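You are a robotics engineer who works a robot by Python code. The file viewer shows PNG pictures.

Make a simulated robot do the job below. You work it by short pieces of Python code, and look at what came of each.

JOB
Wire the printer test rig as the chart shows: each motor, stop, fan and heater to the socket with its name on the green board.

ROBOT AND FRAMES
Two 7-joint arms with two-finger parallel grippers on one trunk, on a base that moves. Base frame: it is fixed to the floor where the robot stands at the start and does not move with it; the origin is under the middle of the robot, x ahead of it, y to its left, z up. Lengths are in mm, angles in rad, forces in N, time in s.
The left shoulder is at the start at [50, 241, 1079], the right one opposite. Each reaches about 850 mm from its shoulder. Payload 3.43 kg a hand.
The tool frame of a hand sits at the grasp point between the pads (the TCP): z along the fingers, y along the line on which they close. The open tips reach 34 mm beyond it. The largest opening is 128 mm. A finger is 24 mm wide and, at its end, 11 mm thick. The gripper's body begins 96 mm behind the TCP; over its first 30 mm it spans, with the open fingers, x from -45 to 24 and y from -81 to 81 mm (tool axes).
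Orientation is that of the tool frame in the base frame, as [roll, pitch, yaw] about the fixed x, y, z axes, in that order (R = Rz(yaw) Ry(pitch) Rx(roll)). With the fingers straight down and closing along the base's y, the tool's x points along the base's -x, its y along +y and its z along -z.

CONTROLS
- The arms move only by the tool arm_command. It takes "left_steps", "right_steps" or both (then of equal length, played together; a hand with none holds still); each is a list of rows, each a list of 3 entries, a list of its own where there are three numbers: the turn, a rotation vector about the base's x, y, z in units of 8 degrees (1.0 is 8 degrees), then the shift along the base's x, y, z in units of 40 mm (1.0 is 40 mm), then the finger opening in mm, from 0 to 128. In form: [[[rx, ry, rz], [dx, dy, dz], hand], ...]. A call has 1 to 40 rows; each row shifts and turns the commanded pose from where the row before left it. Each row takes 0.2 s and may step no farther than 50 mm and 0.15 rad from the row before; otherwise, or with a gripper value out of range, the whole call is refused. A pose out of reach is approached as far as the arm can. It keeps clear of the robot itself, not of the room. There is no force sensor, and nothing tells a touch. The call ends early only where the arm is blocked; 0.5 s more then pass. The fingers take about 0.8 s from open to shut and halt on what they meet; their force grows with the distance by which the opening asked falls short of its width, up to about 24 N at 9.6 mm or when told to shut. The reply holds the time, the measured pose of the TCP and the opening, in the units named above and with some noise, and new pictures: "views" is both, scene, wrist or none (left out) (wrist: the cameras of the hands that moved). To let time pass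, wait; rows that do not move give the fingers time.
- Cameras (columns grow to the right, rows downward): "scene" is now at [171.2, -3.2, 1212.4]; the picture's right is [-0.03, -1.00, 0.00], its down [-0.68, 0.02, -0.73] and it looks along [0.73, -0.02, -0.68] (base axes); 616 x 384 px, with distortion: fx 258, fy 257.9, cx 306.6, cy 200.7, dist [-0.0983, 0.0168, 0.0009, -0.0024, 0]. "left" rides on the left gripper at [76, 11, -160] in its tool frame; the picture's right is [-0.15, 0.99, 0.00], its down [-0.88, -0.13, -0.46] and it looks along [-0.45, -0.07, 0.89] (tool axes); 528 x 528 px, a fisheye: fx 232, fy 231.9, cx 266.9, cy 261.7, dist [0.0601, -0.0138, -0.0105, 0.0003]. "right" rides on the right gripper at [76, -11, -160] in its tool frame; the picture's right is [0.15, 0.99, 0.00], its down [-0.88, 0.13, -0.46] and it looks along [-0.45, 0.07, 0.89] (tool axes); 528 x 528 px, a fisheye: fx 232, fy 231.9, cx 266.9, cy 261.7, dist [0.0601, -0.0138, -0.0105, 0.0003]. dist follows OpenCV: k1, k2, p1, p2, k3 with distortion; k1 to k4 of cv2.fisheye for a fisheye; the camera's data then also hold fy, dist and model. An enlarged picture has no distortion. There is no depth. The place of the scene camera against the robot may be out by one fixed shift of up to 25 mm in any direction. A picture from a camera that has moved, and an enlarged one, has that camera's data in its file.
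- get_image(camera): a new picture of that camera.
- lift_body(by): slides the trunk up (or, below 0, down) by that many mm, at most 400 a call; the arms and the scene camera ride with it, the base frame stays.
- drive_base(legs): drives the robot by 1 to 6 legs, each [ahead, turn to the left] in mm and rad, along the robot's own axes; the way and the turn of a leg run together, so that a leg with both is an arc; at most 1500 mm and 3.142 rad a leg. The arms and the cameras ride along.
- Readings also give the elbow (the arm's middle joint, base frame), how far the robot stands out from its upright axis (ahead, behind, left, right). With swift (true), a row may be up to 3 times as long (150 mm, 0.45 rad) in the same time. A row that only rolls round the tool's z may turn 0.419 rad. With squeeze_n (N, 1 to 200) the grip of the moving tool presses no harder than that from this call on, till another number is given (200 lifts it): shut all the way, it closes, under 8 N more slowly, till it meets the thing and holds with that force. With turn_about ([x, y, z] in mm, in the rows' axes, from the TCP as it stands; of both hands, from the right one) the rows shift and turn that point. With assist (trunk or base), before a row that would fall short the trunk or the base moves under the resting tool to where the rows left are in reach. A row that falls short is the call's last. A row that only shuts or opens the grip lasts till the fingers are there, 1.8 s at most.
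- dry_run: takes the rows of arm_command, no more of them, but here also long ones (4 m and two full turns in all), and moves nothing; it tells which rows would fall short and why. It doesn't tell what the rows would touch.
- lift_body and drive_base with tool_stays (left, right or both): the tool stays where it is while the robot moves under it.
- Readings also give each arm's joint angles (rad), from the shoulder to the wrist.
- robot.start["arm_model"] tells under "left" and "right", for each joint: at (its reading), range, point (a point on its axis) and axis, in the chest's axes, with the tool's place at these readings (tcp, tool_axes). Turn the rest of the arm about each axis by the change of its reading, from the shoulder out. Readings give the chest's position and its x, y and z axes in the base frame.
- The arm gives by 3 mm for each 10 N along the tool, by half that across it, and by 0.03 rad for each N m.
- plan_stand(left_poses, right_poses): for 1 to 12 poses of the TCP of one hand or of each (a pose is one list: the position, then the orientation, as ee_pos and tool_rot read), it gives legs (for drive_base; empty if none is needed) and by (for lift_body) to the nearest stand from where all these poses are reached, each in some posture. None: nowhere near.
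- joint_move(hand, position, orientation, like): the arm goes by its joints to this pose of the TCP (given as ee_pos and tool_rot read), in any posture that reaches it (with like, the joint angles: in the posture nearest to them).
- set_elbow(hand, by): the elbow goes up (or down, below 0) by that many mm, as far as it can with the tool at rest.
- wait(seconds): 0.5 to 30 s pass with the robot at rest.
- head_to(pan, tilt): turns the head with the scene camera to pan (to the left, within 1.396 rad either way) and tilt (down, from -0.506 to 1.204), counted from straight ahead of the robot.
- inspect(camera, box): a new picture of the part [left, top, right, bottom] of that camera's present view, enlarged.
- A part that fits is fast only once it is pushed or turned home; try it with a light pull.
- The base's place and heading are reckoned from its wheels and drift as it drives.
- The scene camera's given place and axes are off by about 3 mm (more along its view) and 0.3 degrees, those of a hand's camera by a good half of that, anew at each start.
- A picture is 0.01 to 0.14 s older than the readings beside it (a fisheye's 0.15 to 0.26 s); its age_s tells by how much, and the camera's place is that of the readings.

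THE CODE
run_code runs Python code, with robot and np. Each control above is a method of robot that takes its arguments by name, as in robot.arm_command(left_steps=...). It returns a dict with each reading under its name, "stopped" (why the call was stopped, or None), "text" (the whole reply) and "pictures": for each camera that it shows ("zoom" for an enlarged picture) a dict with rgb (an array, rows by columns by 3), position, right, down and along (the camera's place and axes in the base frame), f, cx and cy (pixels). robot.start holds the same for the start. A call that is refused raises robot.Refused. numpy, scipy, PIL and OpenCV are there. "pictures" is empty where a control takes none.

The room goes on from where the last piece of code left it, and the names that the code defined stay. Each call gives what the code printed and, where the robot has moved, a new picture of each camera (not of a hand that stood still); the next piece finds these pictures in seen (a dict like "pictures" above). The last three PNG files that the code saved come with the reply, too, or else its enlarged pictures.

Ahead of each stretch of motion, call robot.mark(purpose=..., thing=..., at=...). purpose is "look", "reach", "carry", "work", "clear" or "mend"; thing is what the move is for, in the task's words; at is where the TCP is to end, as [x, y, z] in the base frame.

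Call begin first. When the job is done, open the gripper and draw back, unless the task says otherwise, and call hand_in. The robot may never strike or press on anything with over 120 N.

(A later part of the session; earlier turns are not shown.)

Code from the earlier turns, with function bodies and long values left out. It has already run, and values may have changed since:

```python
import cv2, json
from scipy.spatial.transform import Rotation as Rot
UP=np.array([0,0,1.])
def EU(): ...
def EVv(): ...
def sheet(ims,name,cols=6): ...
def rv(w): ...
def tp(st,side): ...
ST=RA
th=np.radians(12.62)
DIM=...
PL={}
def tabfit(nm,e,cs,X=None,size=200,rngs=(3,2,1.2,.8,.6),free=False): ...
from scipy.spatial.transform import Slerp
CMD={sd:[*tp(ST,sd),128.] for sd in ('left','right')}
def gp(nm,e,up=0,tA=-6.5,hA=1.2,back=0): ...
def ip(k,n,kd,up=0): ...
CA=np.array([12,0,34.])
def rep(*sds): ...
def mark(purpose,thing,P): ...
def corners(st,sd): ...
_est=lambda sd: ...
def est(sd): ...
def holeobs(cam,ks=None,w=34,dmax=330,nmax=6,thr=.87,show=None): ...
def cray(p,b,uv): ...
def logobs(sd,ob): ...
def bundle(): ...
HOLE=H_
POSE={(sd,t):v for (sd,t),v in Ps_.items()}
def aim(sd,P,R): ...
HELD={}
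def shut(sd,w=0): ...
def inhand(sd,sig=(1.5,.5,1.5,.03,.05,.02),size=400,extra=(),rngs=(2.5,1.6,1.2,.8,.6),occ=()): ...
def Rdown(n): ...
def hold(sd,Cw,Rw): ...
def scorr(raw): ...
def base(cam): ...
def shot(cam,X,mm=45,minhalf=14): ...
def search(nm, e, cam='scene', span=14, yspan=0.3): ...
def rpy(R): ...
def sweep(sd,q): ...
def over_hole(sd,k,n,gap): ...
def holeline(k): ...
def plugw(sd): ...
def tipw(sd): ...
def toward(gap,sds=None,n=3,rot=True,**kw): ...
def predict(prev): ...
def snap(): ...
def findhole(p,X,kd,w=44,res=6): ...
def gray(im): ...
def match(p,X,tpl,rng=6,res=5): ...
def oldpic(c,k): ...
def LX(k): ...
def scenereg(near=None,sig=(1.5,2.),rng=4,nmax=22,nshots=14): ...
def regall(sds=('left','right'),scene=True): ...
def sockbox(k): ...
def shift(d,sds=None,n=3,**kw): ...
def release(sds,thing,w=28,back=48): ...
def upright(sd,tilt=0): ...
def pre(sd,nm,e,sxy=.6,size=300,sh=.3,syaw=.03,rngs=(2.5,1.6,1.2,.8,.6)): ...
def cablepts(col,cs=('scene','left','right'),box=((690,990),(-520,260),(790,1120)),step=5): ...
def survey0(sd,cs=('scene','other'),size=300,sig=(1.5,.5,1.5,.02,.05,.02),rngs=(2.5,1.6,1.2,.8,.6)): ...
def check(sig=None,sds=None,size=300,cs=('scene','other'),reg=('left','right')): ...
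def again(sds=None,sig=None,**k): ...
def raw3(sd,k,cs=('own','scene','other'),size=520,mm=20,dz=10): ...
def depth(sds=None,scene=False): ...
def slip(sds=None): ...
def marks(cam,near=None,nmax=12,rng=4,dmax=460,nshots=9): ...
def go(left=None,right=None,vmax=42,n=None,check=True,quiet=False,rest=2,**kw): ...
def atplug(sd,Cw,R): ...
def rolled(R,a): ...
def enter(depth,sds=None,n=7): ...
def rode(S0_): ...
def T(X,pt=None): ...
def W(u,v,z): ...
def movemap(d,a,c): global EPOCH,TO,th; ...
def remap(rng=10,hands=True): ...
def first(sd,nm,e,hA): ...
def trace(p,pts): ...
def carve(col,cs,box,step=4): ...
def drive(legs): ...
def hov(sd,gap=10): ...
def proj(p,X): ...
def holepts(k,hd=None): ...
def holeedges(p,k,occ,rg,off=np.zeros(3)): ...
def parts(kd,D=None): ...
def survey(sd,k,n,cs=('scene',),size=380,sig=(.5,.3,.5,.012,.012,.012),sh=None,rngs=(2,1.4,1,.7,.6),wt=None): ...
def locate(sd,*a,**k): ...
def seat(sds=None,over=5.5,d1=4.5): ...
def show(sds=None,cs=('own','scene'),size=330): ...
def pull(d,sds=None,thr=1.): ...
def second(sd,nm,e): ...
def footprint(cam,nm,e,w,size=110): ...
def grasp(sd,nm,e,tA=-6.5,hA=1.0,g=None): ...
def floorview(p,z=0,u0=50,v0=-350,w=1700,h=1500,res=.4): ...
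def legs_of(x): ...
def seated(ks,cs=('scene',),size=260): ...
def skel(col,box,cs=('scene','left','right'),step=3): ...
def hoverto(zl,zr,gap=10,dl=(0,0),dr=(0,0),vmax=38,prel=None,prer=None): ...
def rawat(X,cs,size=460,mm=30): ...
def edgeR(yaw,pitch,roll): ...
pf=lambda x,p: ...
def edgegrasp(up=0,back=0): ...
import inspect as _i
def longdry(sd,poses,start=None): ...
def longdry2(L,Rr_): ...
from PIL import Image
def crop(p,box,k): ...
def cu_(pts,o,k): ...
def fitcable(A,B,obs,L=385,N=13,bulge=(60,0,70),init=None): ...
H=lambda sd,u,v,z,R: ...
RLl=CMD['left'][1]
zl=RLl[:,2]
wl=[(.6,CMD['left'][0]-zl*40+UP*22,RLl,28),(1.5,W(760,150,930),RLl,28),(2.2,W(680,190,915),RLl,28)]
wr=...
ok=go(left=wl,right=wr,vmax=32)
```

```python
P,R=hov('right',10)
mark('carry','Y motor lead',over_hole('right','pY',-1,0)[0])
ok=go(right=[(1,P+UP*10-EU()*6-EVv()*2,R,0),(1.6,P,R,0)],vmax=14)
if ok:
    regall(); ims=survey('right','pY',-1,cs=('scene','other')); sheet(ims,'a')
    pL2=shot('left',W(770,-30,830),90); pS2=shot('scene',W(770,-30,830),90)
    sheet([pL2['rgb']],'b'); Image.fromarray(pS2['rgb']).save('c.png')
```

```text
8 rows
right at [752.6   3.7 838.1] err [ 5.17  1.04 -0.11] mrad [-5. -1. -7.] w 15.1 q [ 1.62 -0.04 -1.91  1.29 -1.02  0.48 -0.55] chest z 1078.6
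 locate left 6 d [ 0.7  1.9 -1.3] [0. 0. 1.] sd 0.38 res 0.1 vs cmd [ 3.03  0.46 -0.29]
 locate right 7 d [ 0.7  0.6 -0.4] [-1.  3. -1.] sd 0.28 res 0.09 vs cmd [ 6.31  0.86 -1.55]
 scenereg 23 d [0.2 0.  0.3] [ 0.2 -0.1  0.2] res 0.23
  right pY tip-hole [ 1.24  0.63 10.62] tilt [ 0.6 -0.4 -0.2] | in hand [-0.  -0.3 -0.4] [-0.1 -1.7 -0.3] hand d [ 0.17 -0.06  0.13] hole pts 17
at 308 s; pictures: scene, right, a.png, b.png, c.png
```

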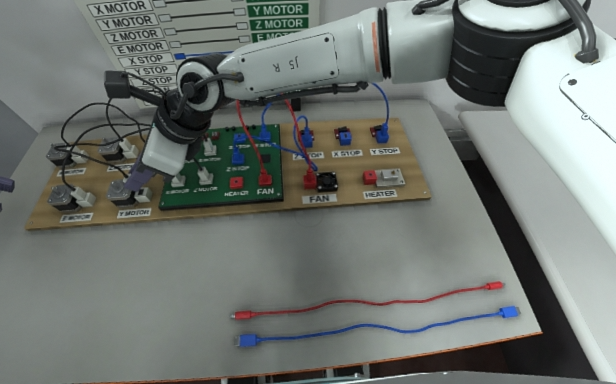

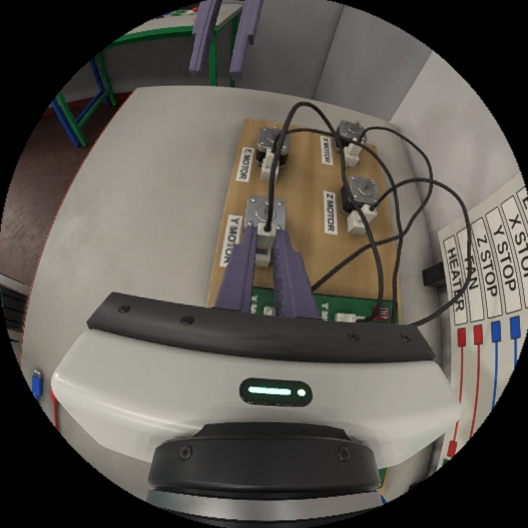

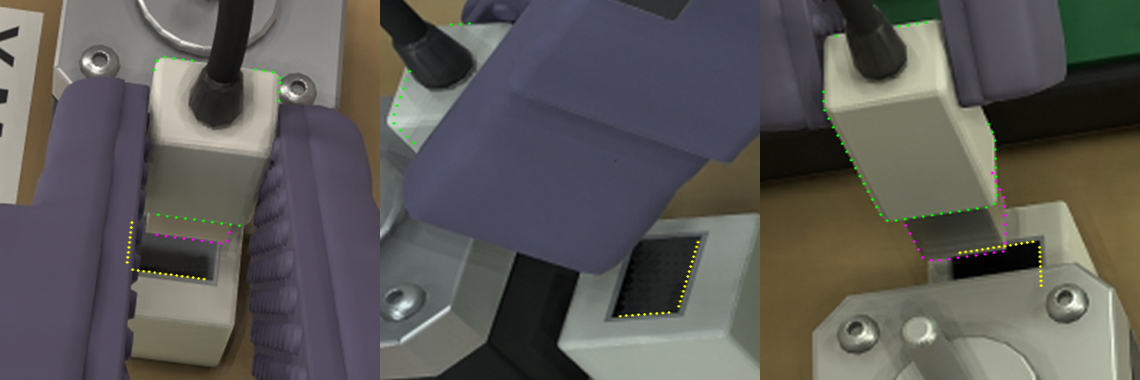

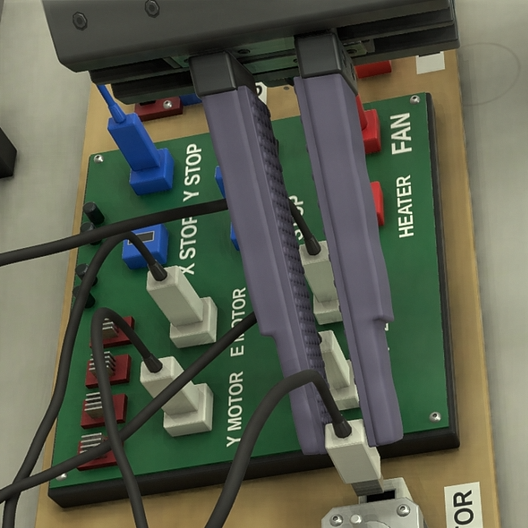

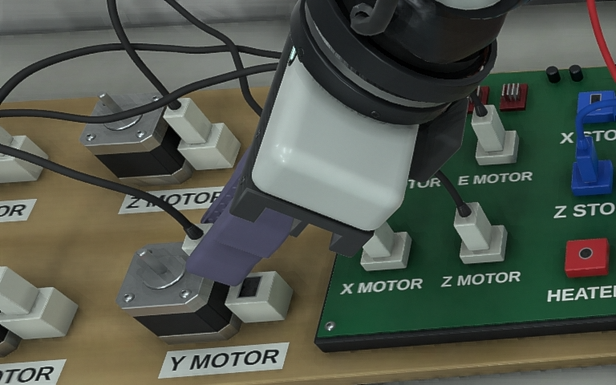

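```python
mark('work','Y motor lead',over_hole('right','pY',-1,-12)[0])
ok=seat(['right'],over=5.8); print(ok); show(['right'],cs=('own','scene','other'),size=380); rep('right')
```

```text
locate right 7 d [ 0.2  1.3 -1. ] [-1.  2. -0.] sd 0.23 res 0.16 vs cmd [ 6.68  0.27 -0.52]
   right pY tip-hole [-0.03 -0.24 -3.42] w 15.1
 locate right 8 d [-0.2  1.   0.3] [1. 3. 0.] sd 0.19 res 0.12 vs cmd [6.94 0.14 5.85]
   right pY tip-hole [  0.35  -0.15 -10.11] w 15.1
 scenereg 23 d [0.3 0.  0.3] [ 0.2 -0.2  0.5] res 0.17
   right rear-face fit [ 0.39  0.06 -0.08] sd [0.27 0.13 0.17] depth 10.51
True
right at [753.5   2.2 816.7] err [ 6.88 -0.3   6.52] mrad [ 6. -3. -1.] w 15.1 q [ 1.56 -0.05 -1.92  1.25 -1.    0.47 -0.62] chest z 1083.1
at 311 s; pictures: scene, right, a.png
```

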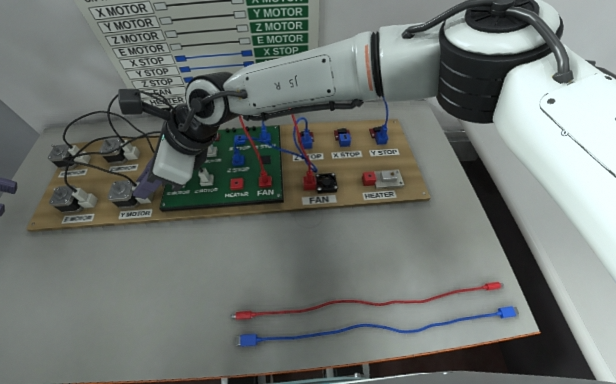

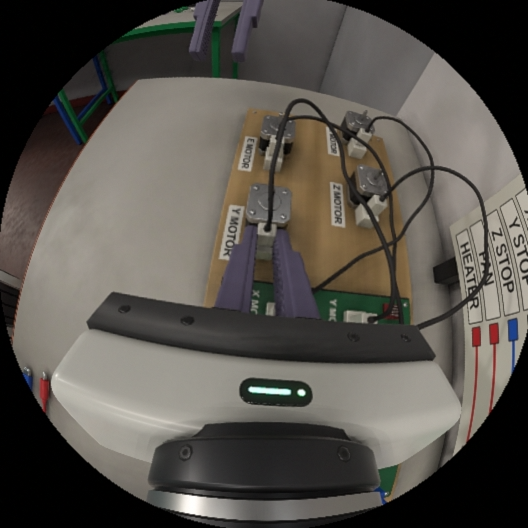

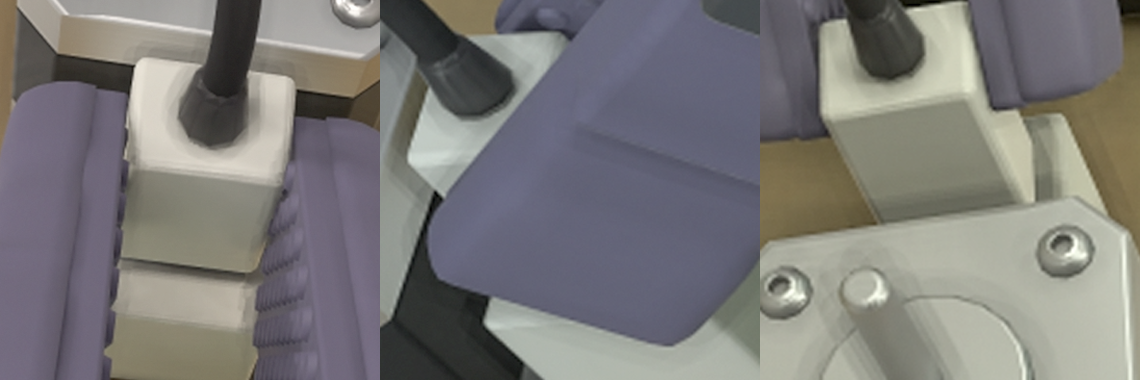

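```python
mark('work','Y motor lead',over_hole('right','pY',-1,-12)[0])
shift({'right':-UP*2.5},n=2,quiet=True); depth(['right']); locate('left',near=HOLE['pY']); scenereg(HOLE['pY']); slip(['right']); show(['right'],cs=('own','scene','other'),size=380); rep('right')
```

```text
locate right 7 d [ 0.6  1.2 -0.9] [-2.  1. -1.] sd 0.22 res 0.13 vs cmd [7.01 0.28 5.88]
   right pY tip-hole [  0.37  -0.05 -12.61] w 15.1
 locate left 4 d [ 0.3  1.5 -0.9] [ 0. -0.  0.] sd 0.39 res 0.05 vs cmd [ 2.16 -0.12  0.1 ]
 scenereg 23 d [ 0.2 -0.1  0.2] [ 0.2 -0.4  0.6] res 0.16
   right rear-face fit [-0.51 -0.02  0.2 ] sd [0.13 0.08 0.09] depth 12.1
right at [752.2   2.3 816.1] err [ 5.57 -0.21  8.42] mrad [9. 0. 3.] w 15.1 q [ 1.55 -0.05 -1.92  1.24 -1.    0.48 -0.63] chest z 1083.2
at 312 s; pictures: scene, a.png
```

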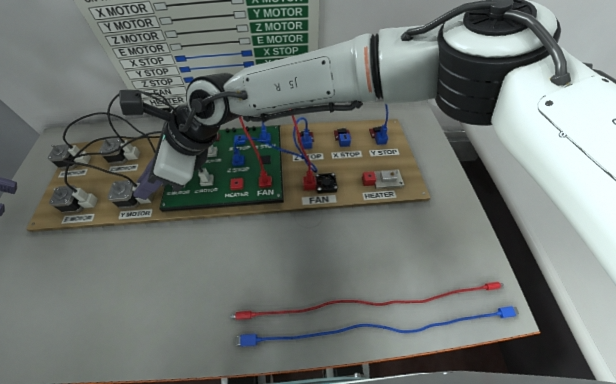

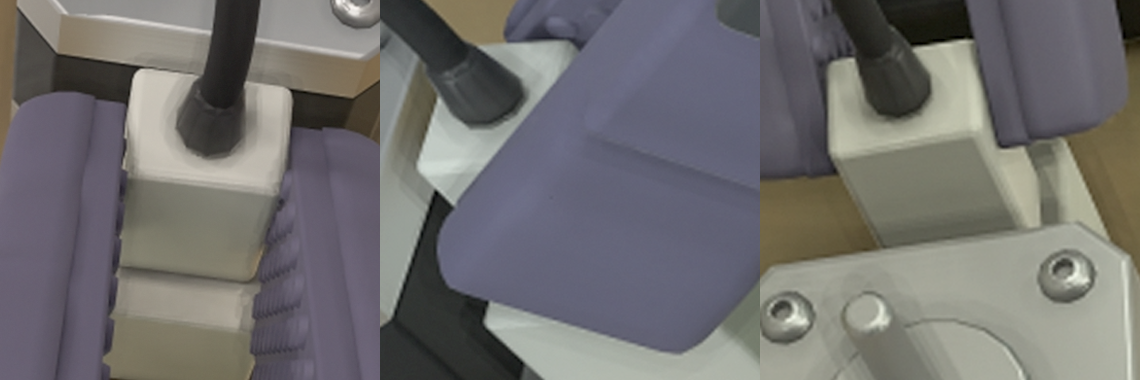

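```python
mark('work','Y motor lead',CMD['right'][0])
ok=pull(dict(right=9.2),['right']); print(ok)
if ok:
    print(release(['right'],'Y motor lead',back=50))
    pL2=shot('left',W(780,-50,850),120); pS2=shot('scene',W(790,-50,850),140)
    sheet([pL2['rgb']],'b'); Image.fromarray(pS2['rgb']).save('c.png')
```

```text
locate right 7 d [ 0.8  1.1 -1.4] [-1.  1. -1.] sd 0.22 res 0.15 vs cmd [ 6.8   0.72 -2.91]
   right pY tip-hole [  0.3   -0.14 -12.52] w 15.1
moved {'right': 0.08}
True
True
at 315 s; pictures: scene, right, b.png, c.png
```

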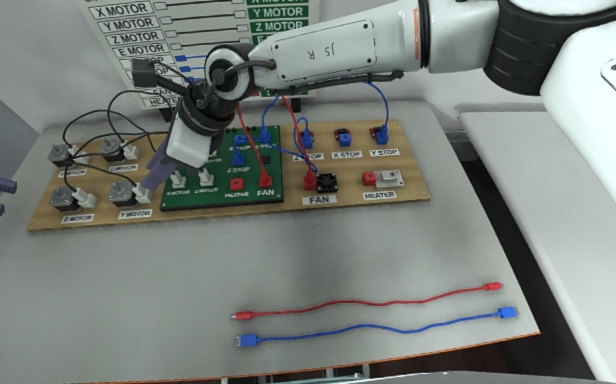

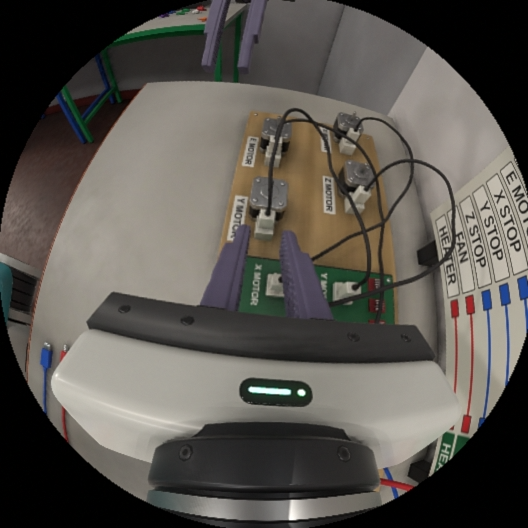

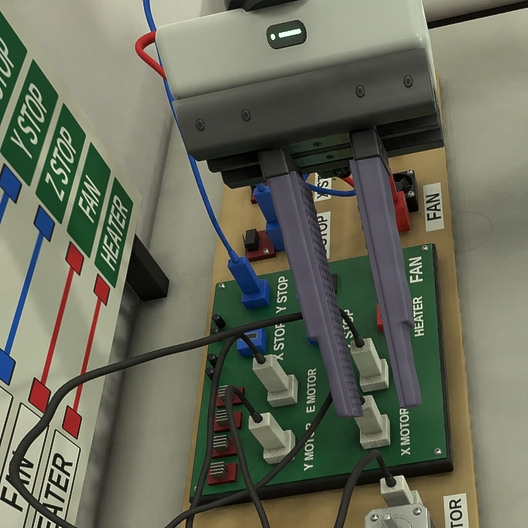

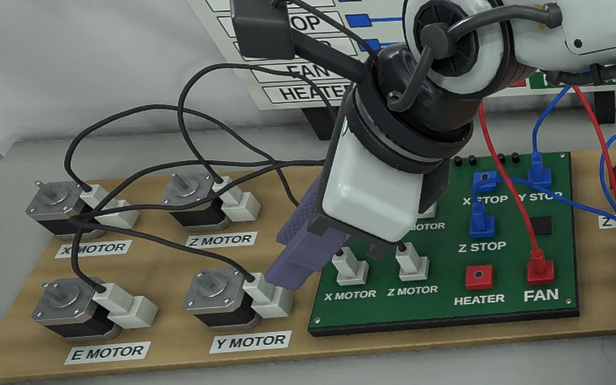

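```python
ims=[search(nm,e,'scene',span=6,yspan=.15) for nm in ('B3','R2') for e in (0,1)]; sheet(ims,'a')
ps=lambda PR:[float(t) for t in PR[0]]+[float(t) for t in rpy(PR[1])]
Lp=[ps(gp('B3',0)),ps(gp('R2',0)),ps(ip('bXS',1,'B')),ps(ip('bH',1,'R'))]
Rp=[ps(gp('B3',1)),ps(gp('R2',1)),ps(ip('pXS',-1,'B')),ps(ip('pH',-1,'R'))]
r=robot.plan_stand(left_poses=Lp,right_poses=Rp); print(r['text'])
for sd,PP in(('left',Lp),('right',Rp)): print([T(np.array(p[:3])).round(0) for p in PP])
print(robot.start['arm_model']['left'])
```

```text
B3 0 ['scene'] [ 485.07 -176.2   753.85] yaw 88.8 zt 749.35 rms 0.05
B3 1 ['scene'] [ 476.25 -597.14  753.85] yaw -90.9 zt 749.35 rms 0.09
R2 0 ['scene'] [ 521.54 -168.49  755.17] yaw 89.7 zt 749.35 rms 0.06
R2 1 ['scene'] [ 520.73 -589.55  755.18] yaw -90.0 zt 749.35 rms 0.08
legs: [[0.0, -1.571], [75.0, 0.0], [0.0, 1.571]]
by: 100.0
[array([ 485., -198.,  783.]), array([ 521., -191.,  783.]), array([ 878., -124.,  817.]), array([ 758., -125.,  817.])]
[array([ 477., -575.,  783.]), array([ 521., -567.,  783.]), array([ 863., -413.,  815.]), array([ 753., -442.,  815.])]
{'at': [-0.22585, 2.29755, 0.67125, 1.97152, -0.78871, 1.57394, -2.40419], 'range': [[-1.15192, 2.96706], [-0.40143, 2.56563], [-2.56563, 2.56563], [0.03491, 2.51327], [-2.86234, 2.86234], [-2.00713, 2.00713], [-3.00197, 3.00197]], 'point': [[50.0, 176.8, 0.0], [50.0, 241.2, 0.0], [63.8, 310.7, 60.2], [113.5, 464.6, 206.3], [194.1, 410.6, 220.7], [345.1, 273.5, 221.3], [345.1, 273.5, 166.3]], 'axis': [[0.0, -1.0, 0.0], [0.9746, 0.0, -0.224], [-0.1488, -0.7474, -0.6475], [0.4751, 0.5202, -0.7097], [-0.7404, 0.6721, -0.003], [0.6721, 0.7404, -0.0003], [0.0003, 0.0001, 1.0]], 'slides': [False, False, False, False, False, False, False], 'tcp': [345.1, 273.4, -14.7], 'tool_axes': [[-1.0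, -0.0003, 0.0003], [-0.0003, 1.0, -0.0001], [-0.0003, -0.0001, -1.0]]}
at 315 s; pictures: scene, a.png
```

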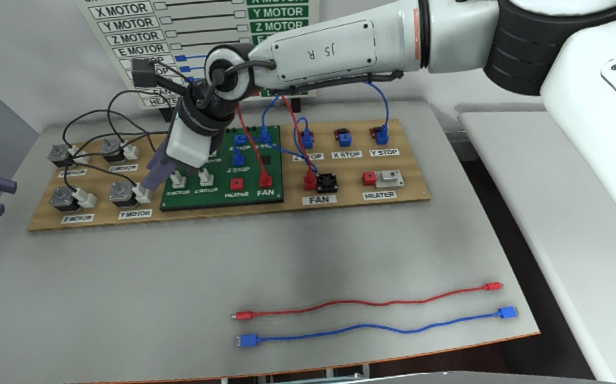

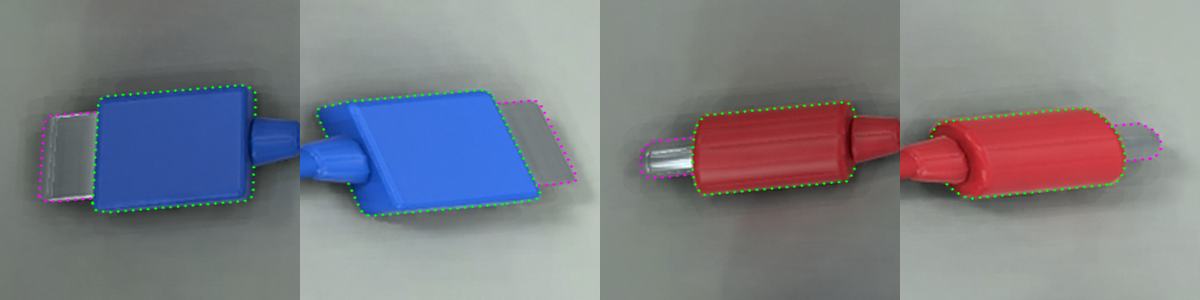

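```python
RR=CMD['right'][1]
mark('clear','Y motor lead',W(725,-50,893))
ok=go(right=[(1,CMD['right'][0]+UP*26-EVv()*8-EU()*4,RR,28),(1.7,W(722,-52,893),RR,28)],vmax=20,rest=0,quiet=True)
if ok:
    mark('reach','X stop lead',W(620,-50,893))
    drive([[-105,0]]); remap(); rep()
    ims=[search(nm,e,'scene',span=8,yspan=.15) for nm in ('B3',) for e in (0,1)]; sheet(ims+seated(['pY','bY','bX','bZ','bE','pZ'],size=300),'a',cols=4)
```

```text
[333.2, -157.9, 0.221] -> [231.3, -181.9, 0.226]
 remap 21 [-0.   -0.93 -0.48] res 0.11
 locate left 5 d [ 1.8  0.9 -0.4] [-0.  0. -2.] sd 0.46 res 0.06 vs cmd [ 2.89 -1.13 -0.27]
 locate right 10 d [1.5 0.3 0. ] [-2.  2. -2.] sd 0.27 res 0.13 vs cmd [ 5.07 -0.54 -2.32]
 scenereg 16 d [-1.9 -0.9  0.3] [ 0.3 -0.4  0.6] res 0.2
 base at [ 191.6 -231.8] heading 0.07
left at [576.  189.6 915.4] err [ 0.94 -3.02  0.4 ] mrad [-2. -3. -6.] w 28.1 q [ 1.44  1.52 -1.44  1.45 -0.78  1.61 -1.62] chest z 1083.6
right at [621.6 -49.6 891.5] err [ 3.23 -0.44 -1.5 ] mrad [ -3.   5. -10.] w 28.2 q [ 1.79  0.14 -1.93  1.58 -1.01  0.47 -0.45] chest z 1083.6
B3 0 ['scene'] [ 485.29 -176.06  753.85] yaw 89.0 zt 749.35 rms 0.05
B3 1 ['scene'] [ 476.78 -597.13  753.85] yaw -91.0 zt 749.35 rms 0.06
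pY gap -0.34 +-0.28 | bY gap 2.04 +-0.74 | bX gap 0.00 +-3.00 | bZ gap 0.00 +-3.00 | bE gap 0.00 +-3.00 | pZ gap -0.11 +-0.17 |
at 318 s; pictures: scene, right, left, a.png
```

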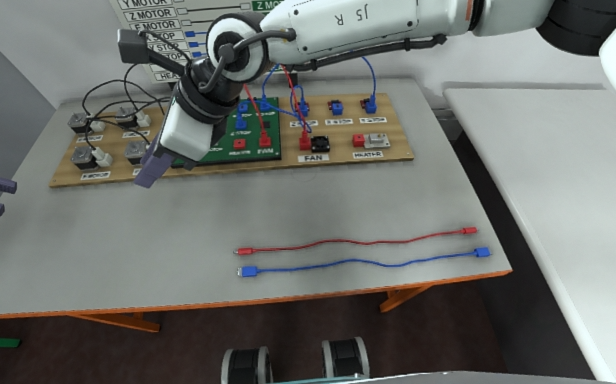

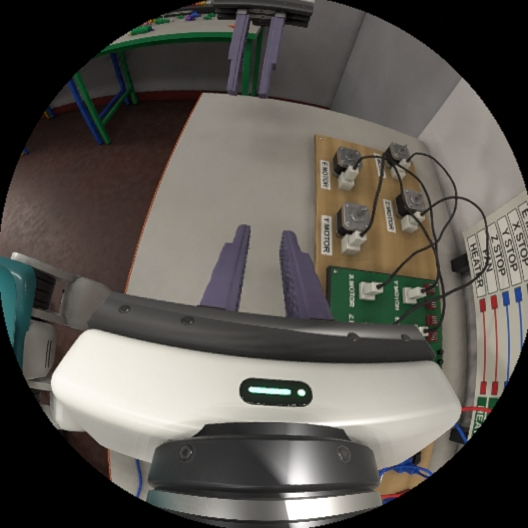

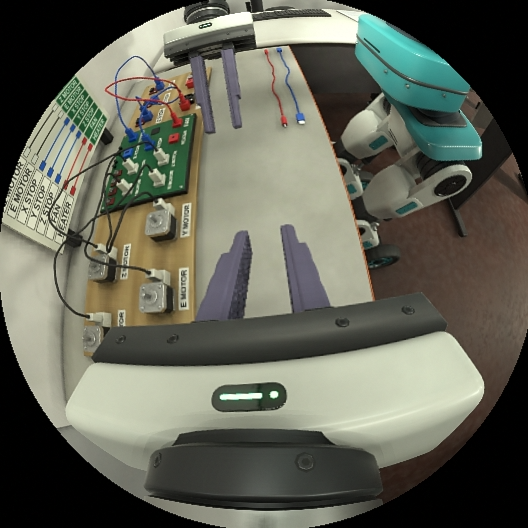

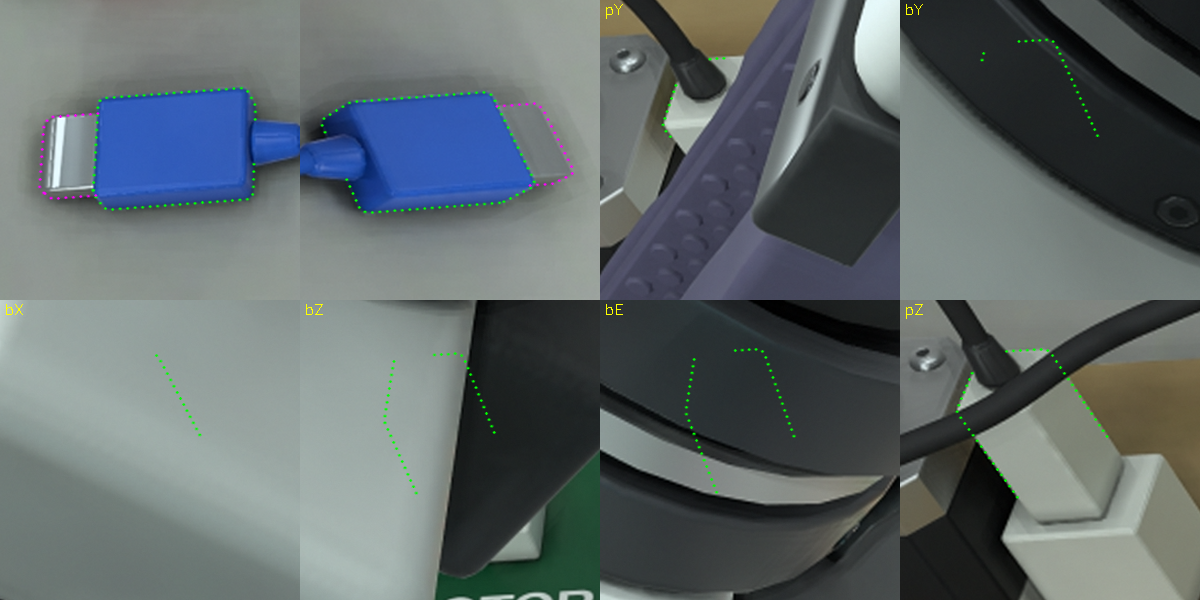

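```python
print({k:(DIM[k]['W'],DIM[k]['H'],DIM[k]['tl']) for k in DIM})
Pr,Rr=aim('right',*gp('B3',1,up=24,back=4))
RR=CMD['right'][1]; RLl=CMD['left'][1]
wr=[(.8,W(585,-260,905),Slerp([0,1],Rot.from_matrix([RR,upright('right',0)]))(.3).as_matrix(),28),(1.6,W(520,-490,890),upright('right',5),26),(2.3,Pr+UP*26,Rr,26),(2.6,Pr,Rr,26)]
wl=[(.5,CMD['left'][0]-EVv()*10,RLl,28),(2.5,W(522,-100,865),upright('left',20),26)]
mark('reach','X stop lead',gp('B3',1)[0])
ok=go(left=wl,right=wr)
if ok:
    locate('right',sig=1.); ims=[pre('right','B3',1,sh=.8,sxy=.6),footprint('right','B3',1,26)]
    sheet([cv2.resize(i,(400,400)) for i in ims],'a')
```

```text
{'W': (16, 11.9, 11.9), 'B': (15.95, 9, 8.9), 'R': (11.65, 11.65, 8.9)}
25 rows
left at [ 525.  -102.4  864.9] err [ 3.   -2.43 -0.1 ] mrad [-6.  5. -5.] w 25.9 q [ 1.73  0.41 -1.72  2.08 -1.45  1.77  0.07] chest z 1085.3
right at [ 478.9 -570.3  807.2] err [ 5.23 -0.08 -2.23] mrad [ 0. -9. -1.] w 25.7 q [ 1.9   0.64 -2.4   2.36 -1.75  1.73  0.12] chest z 1085.3
 locate right 0 d [0. 0. 0.] [0. 0. 0.] sd 1.0 res None vs cmd [ 5.26 -0.13 -2.51]
 pre B3 1 plug d [-0.39  0.24] yaw d 0.6 hand d [ 0.69 -0.43  0.86] rms 0.09
at 324 s; pictures: scene, right, left, a.png
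```

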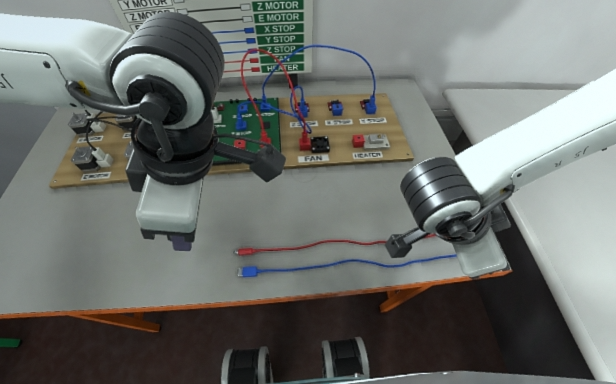

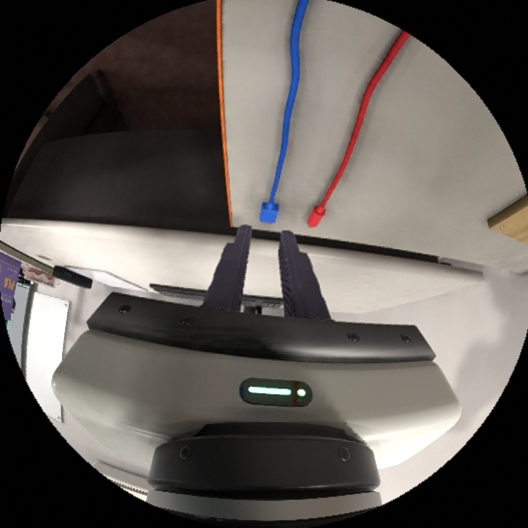

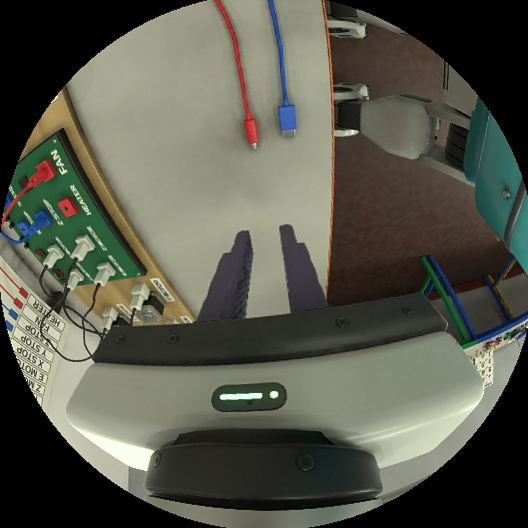

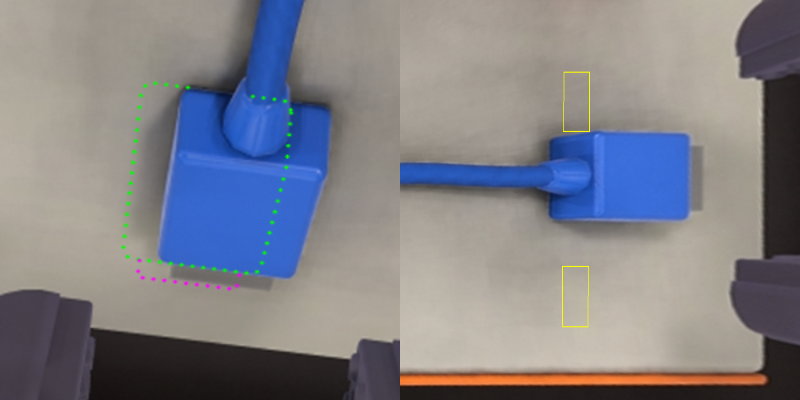

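```python
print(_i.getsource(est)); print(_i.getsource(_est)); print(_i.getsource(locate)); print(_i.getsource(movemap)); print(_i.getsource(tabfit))
POSE.pop(('right',ST['t']),None)
print('est',T(est('right')[0]).round(2),'tp',T(tp(ST,'right')[0]).round(2))
PL['B3',1]=(W(476.78,-597.13,753.85),th+np.radians(-91.0))
keep={k:PL[k] for k in[('B3',1),('R2',1)]}; print({k:T(v[0]).round(2) for k,v in keep.items()})
ims=[search('B3',1,'right',span=8,yspan=.15),search('R2',1,'right',span=8,yspan=.15)]
got={k:PL[k] for k in keep}; PL.update(keep); sheet(ims,'a')
```

```text
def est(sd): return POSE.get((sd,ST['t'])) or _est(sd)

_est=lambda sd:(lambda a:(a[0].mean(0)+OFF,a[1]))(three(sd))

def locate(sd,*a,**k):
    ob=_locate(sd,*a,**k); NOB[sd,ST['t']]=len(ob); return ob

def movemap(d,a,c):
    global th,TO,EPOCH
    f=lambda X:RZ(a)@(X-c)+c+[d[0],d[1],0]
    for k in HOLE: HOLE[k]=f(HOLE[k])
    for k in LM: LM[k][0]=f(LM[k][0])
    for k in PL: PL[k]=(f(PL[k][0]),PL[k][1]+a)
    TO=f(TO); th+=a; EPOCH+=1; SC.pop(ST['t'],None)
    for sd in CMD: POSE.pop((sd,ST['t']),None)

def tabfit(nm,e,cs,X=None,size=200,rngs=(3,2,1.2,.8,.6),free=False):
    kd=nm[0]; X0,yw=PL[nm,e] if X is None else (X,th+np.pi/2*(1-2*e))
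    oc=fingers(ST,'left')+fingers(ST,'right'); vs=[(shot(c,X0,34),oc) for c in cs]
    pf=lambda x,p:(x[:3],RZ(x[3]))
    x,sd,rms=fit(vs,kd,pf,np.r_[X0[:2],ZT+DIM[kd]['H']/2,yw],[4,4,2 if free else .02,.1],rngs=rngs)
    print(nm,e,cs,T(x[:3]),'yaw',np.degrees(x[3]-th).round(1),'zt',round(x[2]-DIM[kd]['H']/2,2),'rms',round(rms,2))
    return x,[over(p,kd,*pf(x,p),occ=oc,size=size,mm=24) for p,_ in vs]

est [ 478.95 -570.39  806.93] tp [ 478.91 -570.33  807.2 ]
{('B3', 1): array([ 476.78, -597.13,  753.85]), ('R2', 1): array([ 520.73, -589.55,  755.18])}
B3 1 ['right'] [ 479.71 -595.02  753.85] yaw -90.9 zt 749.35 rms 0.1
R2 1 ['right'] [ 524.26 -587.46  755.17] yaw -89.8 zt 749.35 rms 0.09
at 324 s; pictures: a.png
```

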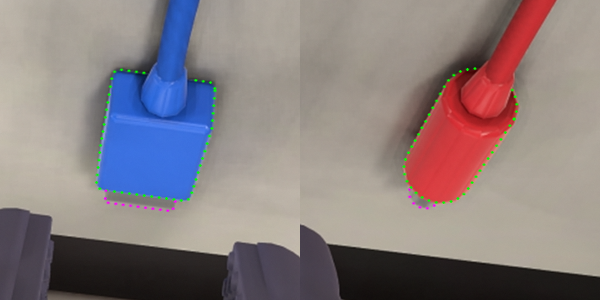

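```python
PL['B3',1]=got['B3',1]
im0=pre('right','B3',1,sh=.3,sxy=2)
mark('reach','X stop lead',gp('B3',1)[0])
ok=grasp('right','B3',1,hA=.95); print(ok)
ims=inhand('right'); sheet([cv2.resize(im0,(400,400))]+ims+rawat(plugw('right')[0],['right'],size=400,mm=45),'a')
```

```text
pre B3 1 plug d [ 0.05 -0.23] yaw d -0.0 hand d [-0.    0.01  0.11] rms 0.09
 grasp right B3 w 15.1 err [ 4.8 -0.9 -0.6]
True
 inhand right step [-0.65 -0.05 -1.03] [-0.5  4.1  0.1] total [-0.65 -0.05 -1.03] [-0.5  4.1  0.1] sd [1.24 0.22 0.61] [1.  0.4 1. ] rms 0.15
at 326 s; pictures: scene, right, a.png
```

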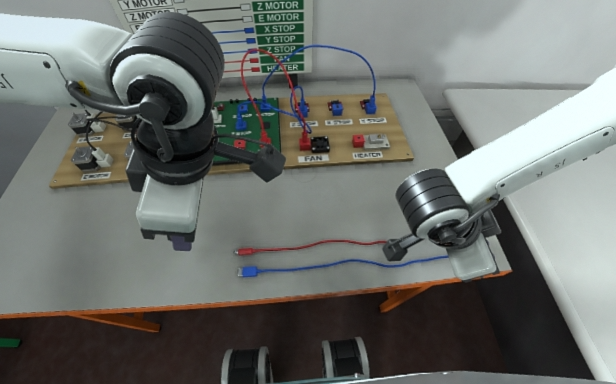

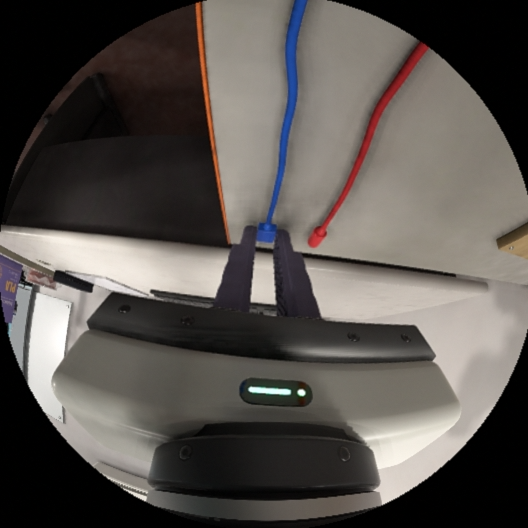

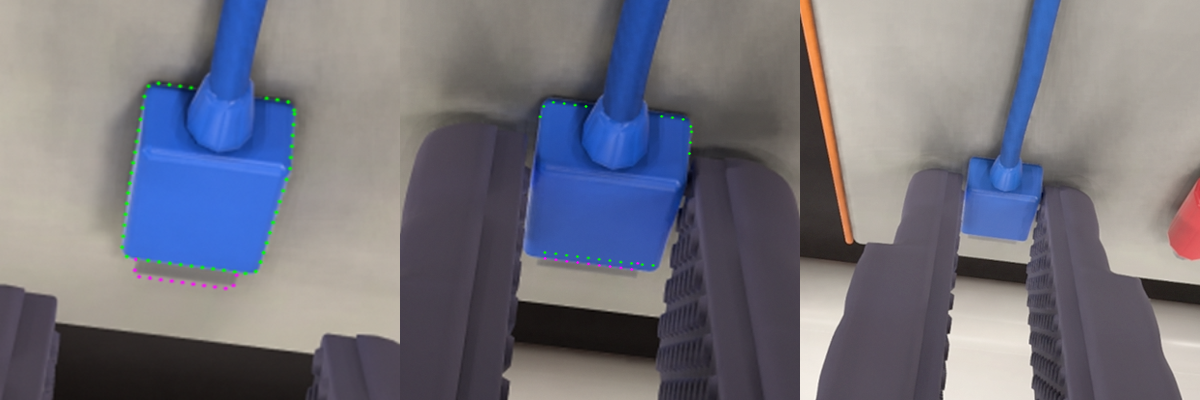

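```python
h=HELD['right']; h['C']=h['C0'].copy(); h['R']=h['R0'].copy()
ims=inhand('right',sig=(2.5,.5,2,.01,.008,.01),rngs=(3.5,2.5,1.6,1.2,.8,.6),size=500)
h['C']=h['C0']+h['R0']@np.array([0,0,-1.5]); h['R']=h['R0'].copy()
ims+=inhand('right',sig=(2.5,.5,2,.01,.02,.01),rngs=(1.6,1.2,.8,.6),size=500)
print(h['C0'],CA); sheet(ims,'a')
```

```text
inhand right step [ 0.61  0.02 -1.53] [-0.1  0.3  0. ] total [ 0.61  0.02 -1.53] [-0.1  0.3  0. ] sd [1.4  0.19 0.66] [0.5 0.4 0.5] rms 0.11
 inhand right step [-0.01 -0.03  0.29] [-0.1  0.9  0.1] total [-0.01 -0.03 -1.21] [-0.1  0.9  0.1] sd [1.58 0.19 0.76] [0.5 0.6 0.5] rms 0.08
[ 4.89  0.   36.09] [12.  0. 34.]
at 326 s; pictures: a.png
```

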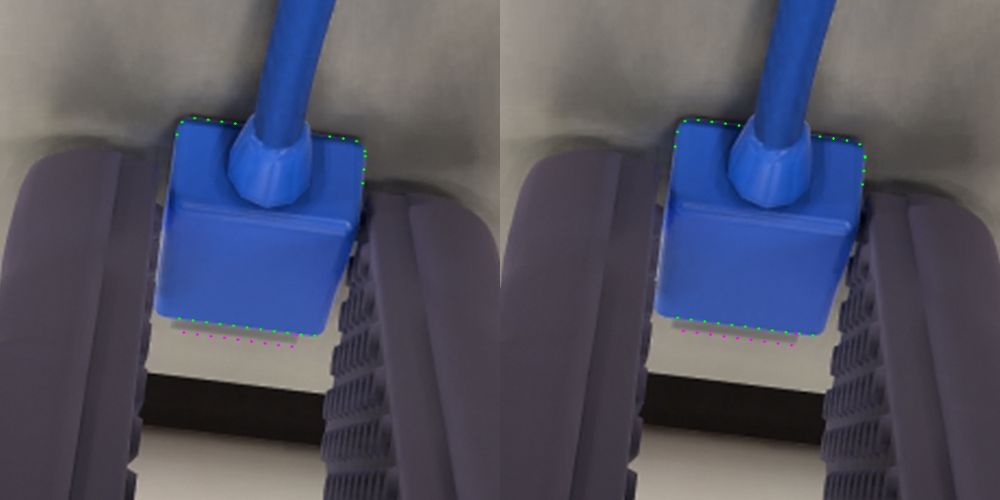

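```python
Cw,Rw=plugw('right'); cu,cv_,_=T(Cw)
Rmid=Slerp([0,1],Rot.from_matrix([Rw,Rdown(-1)]))(.5).as_matrix()
wr=[(.35,CMD['right'][0]+UP*28,CMD['right'][1],0),(1.1,*H('right',cu+6,cv_+40,805,Rmid)),(1.8,*H('right',cu+10,cv_+72,815,Rdown(-1)))]
Pl,Rl=aim('left',*gp('B3',0,up=30,back=4))
wl=[(.7,CMD['left'][0],CMD['left'][1],26),(1.8,Pl+UP*20,Rl,26),(2.15,Pl,Rl,26)]
mark('reach','X stop lead',gp('B3',0)[0])
ok=go(left=wl,right=wr)
if ok:
    ims=second('left','B3',0)+[footprint('left','B3',0,26)]; sheet([cv2.resize(i,(400,400)) for i in ims],'a')
    locate('right'); scenereg(); sheet(survey0('right',cs=('scene',)),'b')
```

```text
21 rows
left at [ 483.3 -203.1  812.7] err [ 1.33 -2.47 -0.22] mrad [-1.  2. -8.] w 25.9 q [ 1.71 -0.32 -1.99  1.57 -1.25  1.88  0.22] chest z 1077.6
right at [ 491.1 -553.4  838. ] err [ 6.6  -0.5  -0.83] mrad [ -5.   7. -11.] w 15.1 q [ 2.02  1.79 -2.18  2.03 -0.97  1.31 -1.43] chest z 1077.6
 locate left 9 d [-1.7 -1.5 -0.5] [-0.  1. -1.] sd 0.2 res 0.38 vs cmd [ 0.22 -3.81 -0.03]
B3 0 ['left'] [ 485.87 -171.43  753.85] yaw 89.7 zt 749.35 rms 0.12
 pre B3 0 plug d [-0.06 -0.14] yaw d 0.0 hand d [ 0.    0.   -0.03] rms 0.11
 locate right 5 d [-2.3 -2.3 -1.1] [-2.  1. -1.] sd 0.55 res 0.05 vs cmd [ 4.05 -2.46 -2.67]
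 scenereg 9 d [-1.7 -1.   0.3] [0.8 0.1 0.5] res 0.15
  right in hand [-0.2 -0.2 -1.5] [ 0.3 -0.1 -0.3] sd [0.32 0.12 0.15] rms 0.08
at 331 s; pictures: scene, right, left, a.png, b.png
```

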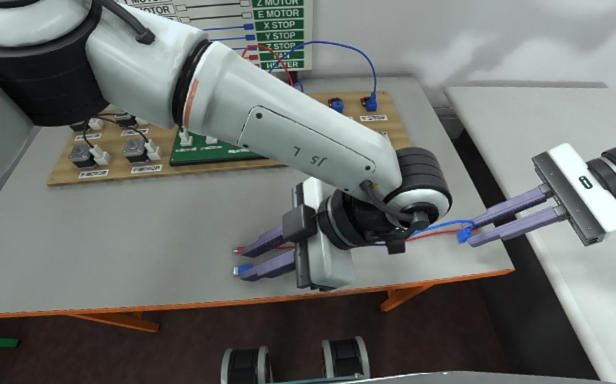

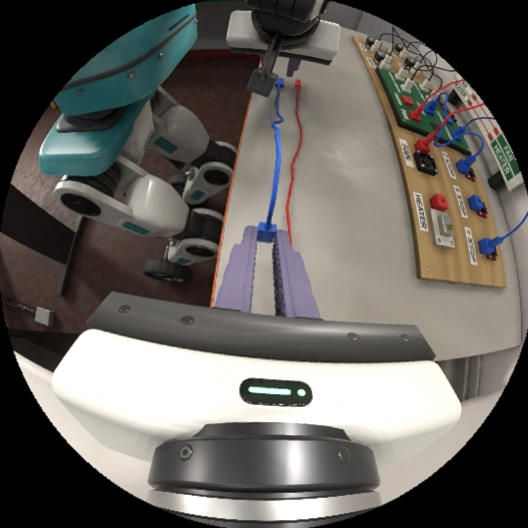

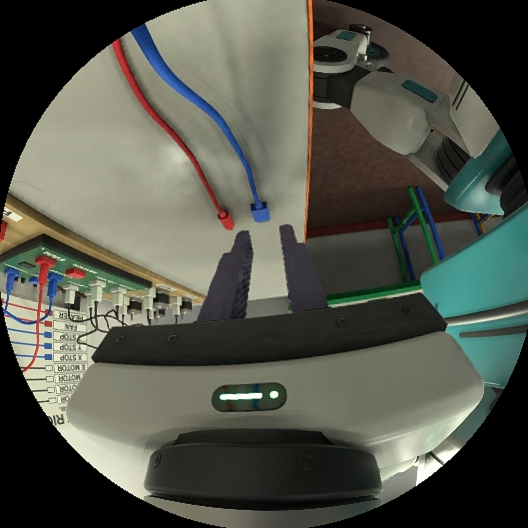

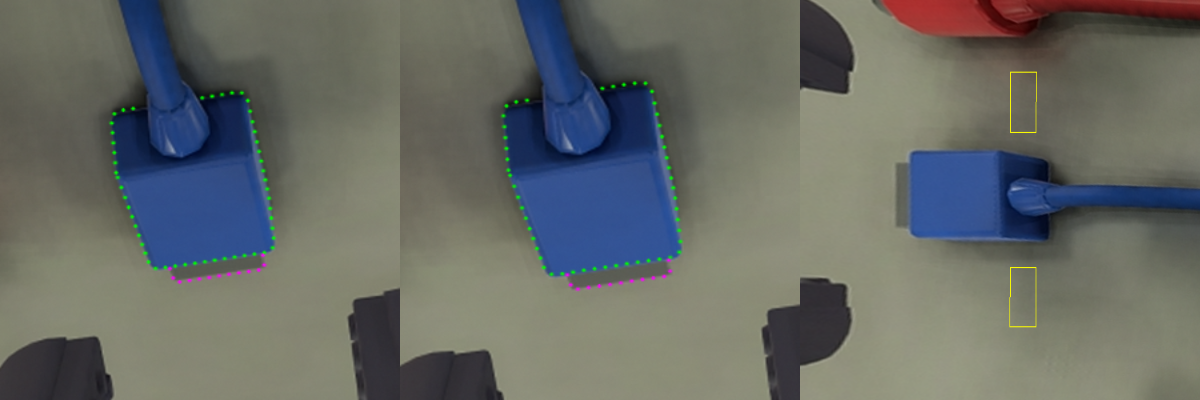

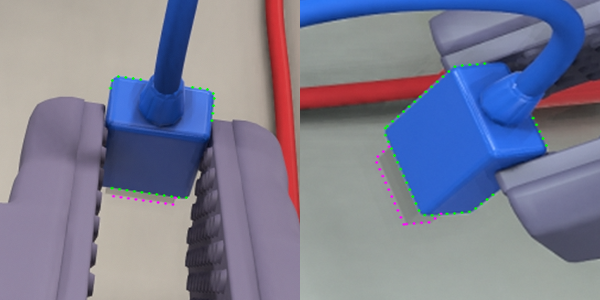

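```python
mark('reach','X stop lead',gp('B3',0)[0])
ok=grasp('left','B3',0,hA=.8); print(ok)
ims=inhand('left',sig=(2,.5,2,.02,.02,.02)); sheet(ims+rawat(plugw('left')[0],['left'],size=400,mm=45),'a')
print(ST['robot x, y, heading'])
for col,box in(('R',((740,920),(-320,-180),(810,1020))),('B',((760,960),(-500,-130),(790,1000)))):
    K=skel(col,box); print(col); print(K[np.argsort(K[:,1])].round(0).astype(int).tolist())
```

```text
grasp left B3 w 15.3 err [ 3.  -3.2  1.5]
True
 inhand left step [-0.07  0.01  0.09] [-0.2  0.5 -0.1] total [-0.07  0.01  0.09] [-0.2  0.5 -0.1] sd [1.49 0.25 0.71] [0.9 0.5 1. ] rms 0.08
[235.3, -183.9, 0.226]
R
[[811, -203, 917], [841, -187, 922], [808, -183, 890], [827, -183, 911]]
B
[[862, -215, 812], [878, -209, 806], [893, -206, 796]]
at 333 s; pictures: scene, left, a.png
```

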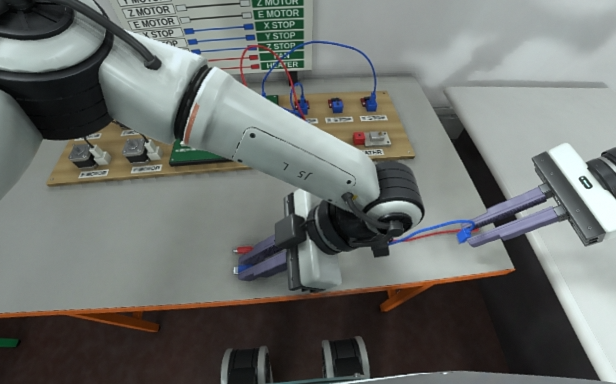

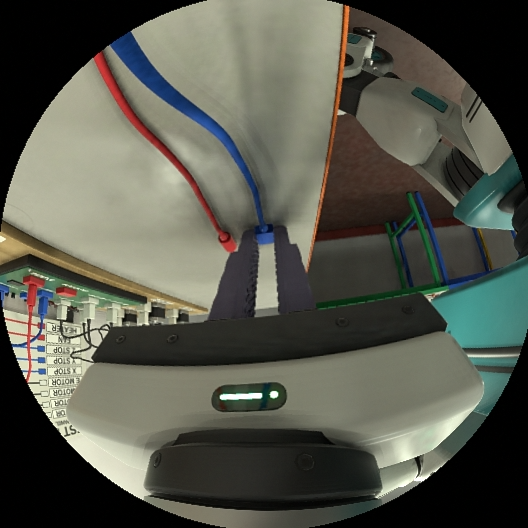

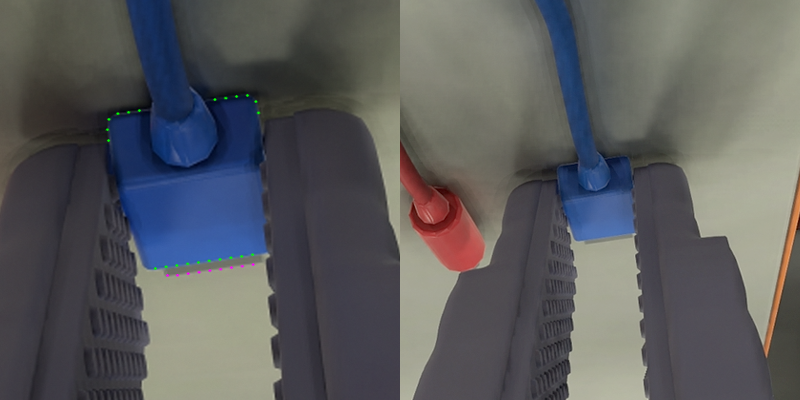

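```python
JOB=dict(left=('bXS',1),right=('pXS',-1))
Cw,Rw=plugw('left'); cu,cv_,_=T(Cw)
Rmid=Slerp([0,1],Rot.from_matrix([Rw,Rdown(1)]))(.5).as_matrix()
wl=[(.35,CMD['left'][0]+UP*30,CMD['left'][1],0),(1.2,*H('left',505,-168,840,Rmid)),(2.1,*H('left',565,-148,900,Rdown(1)))]
wr=[(.35,CMD['right'][0]+UP*6,CMD['right'][1],0),(1.2,*H('right',505,-475,845,Rdown(-1))),(2.1,*H('right',565,-384,880,Rdown(-1)))]
mark('carry','X stop lead',over_hole('left','bXS',1,0)[0])
ok=go(left=wl,right=wr,vmax=38,rest=0)
if ok:
    drive([[100,0]]); remap(); regall(); rep()
    sheet(survey0('left')+survey0('right'),'a',cols=3)
    pS2=shot('scene',W(800,-290,880),190); Image.fromarray(pS2['rgb']).save('c.png')
```

```text
16 rows
left at [ 565.  -118.1  921.1] err [ 2.67 -0.81 -0.02] mrad [-10.  -2.  -4.] w 15.3 q [ 1.51  1.16 -1.47  2.15 -1.08  0.99 -0.72] chest z 1079.7
right at [ 564.4 -413.3  901.2] err [ 5.31  0.99 -2.31] mrad [-3.  7. -9.] w 15.1 q [ 1.98  1.32 -2.07  2.08 -0.84  0.97 -1.11] chest z 1079.7
[235.3, -183.9, 0.226] -> [328.2, -158.0, 0.225]
 remap 21 [ 1.04  0.16 -1.25] res 0.07
 locate left 11 d [-0.1  1.1  0.3] [-0.  1. -1.] sd 0.28 res 0.12 vs cmd [ 7.38 -4.63 -0.07]
 locate right 13 d [-0.4 -0.9 -0.2] [-3.  1. -2.] sd 0.3 res 0.15 vs cmd [10.64 -5.89 -2.71]
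 scenereg 18 d [-0.3 -0.3  0.1] [ 0.5 -0.4  0.1] res 0.12
 base at [ 290.1 -230.6] heading 0.08
 locate left 11 d [0.1 1.  0.3] [-0.  1. -1.] sd 0.27 res 0.11 vs cmd [ 7.59 -4.71 -0.1 ]
 locate right 13 d [-0.2 -1.  -0.1] [-3.  1. -2.] sd 0.28 res 0.15 vs cmd [10.8  -5.92 -2.66]
 scenereg 18 d [-0.2 -0.5  0.4] [0.8 0.  0.2] res 0.11
left at [ 664.7 -119.   921.3] err [ 7.79 -5.83  0.18] mrad [-7. -2. -4.] w 15.3 q [ 1.51  1.16 -1.47  2.15 -1.09  0.99 -0.72] chest z 1079.8
right at [ 665.  -415.8  901. ] err [11.29 -5.6  -2.51] mrad [-3.  6. -7.] w 15.1 q [ 1.98  1.32 -2.07  2.08 -0.84  0.96 -1.11] chest z 1079.8
  left in hand [ 1.1 -0.1 -0.5] [-0.1 -0.6 -0.2] sd [0.28 0.14 0.14] rms 0.11
  right in hand [-0.2 -0.2 -1.4] [ 0.1 -0.2 -0.3] sd [0.27 0.12 0.15] rms 0.07
at 338 s; pictures: scene, right, left, a.png, c.png
```

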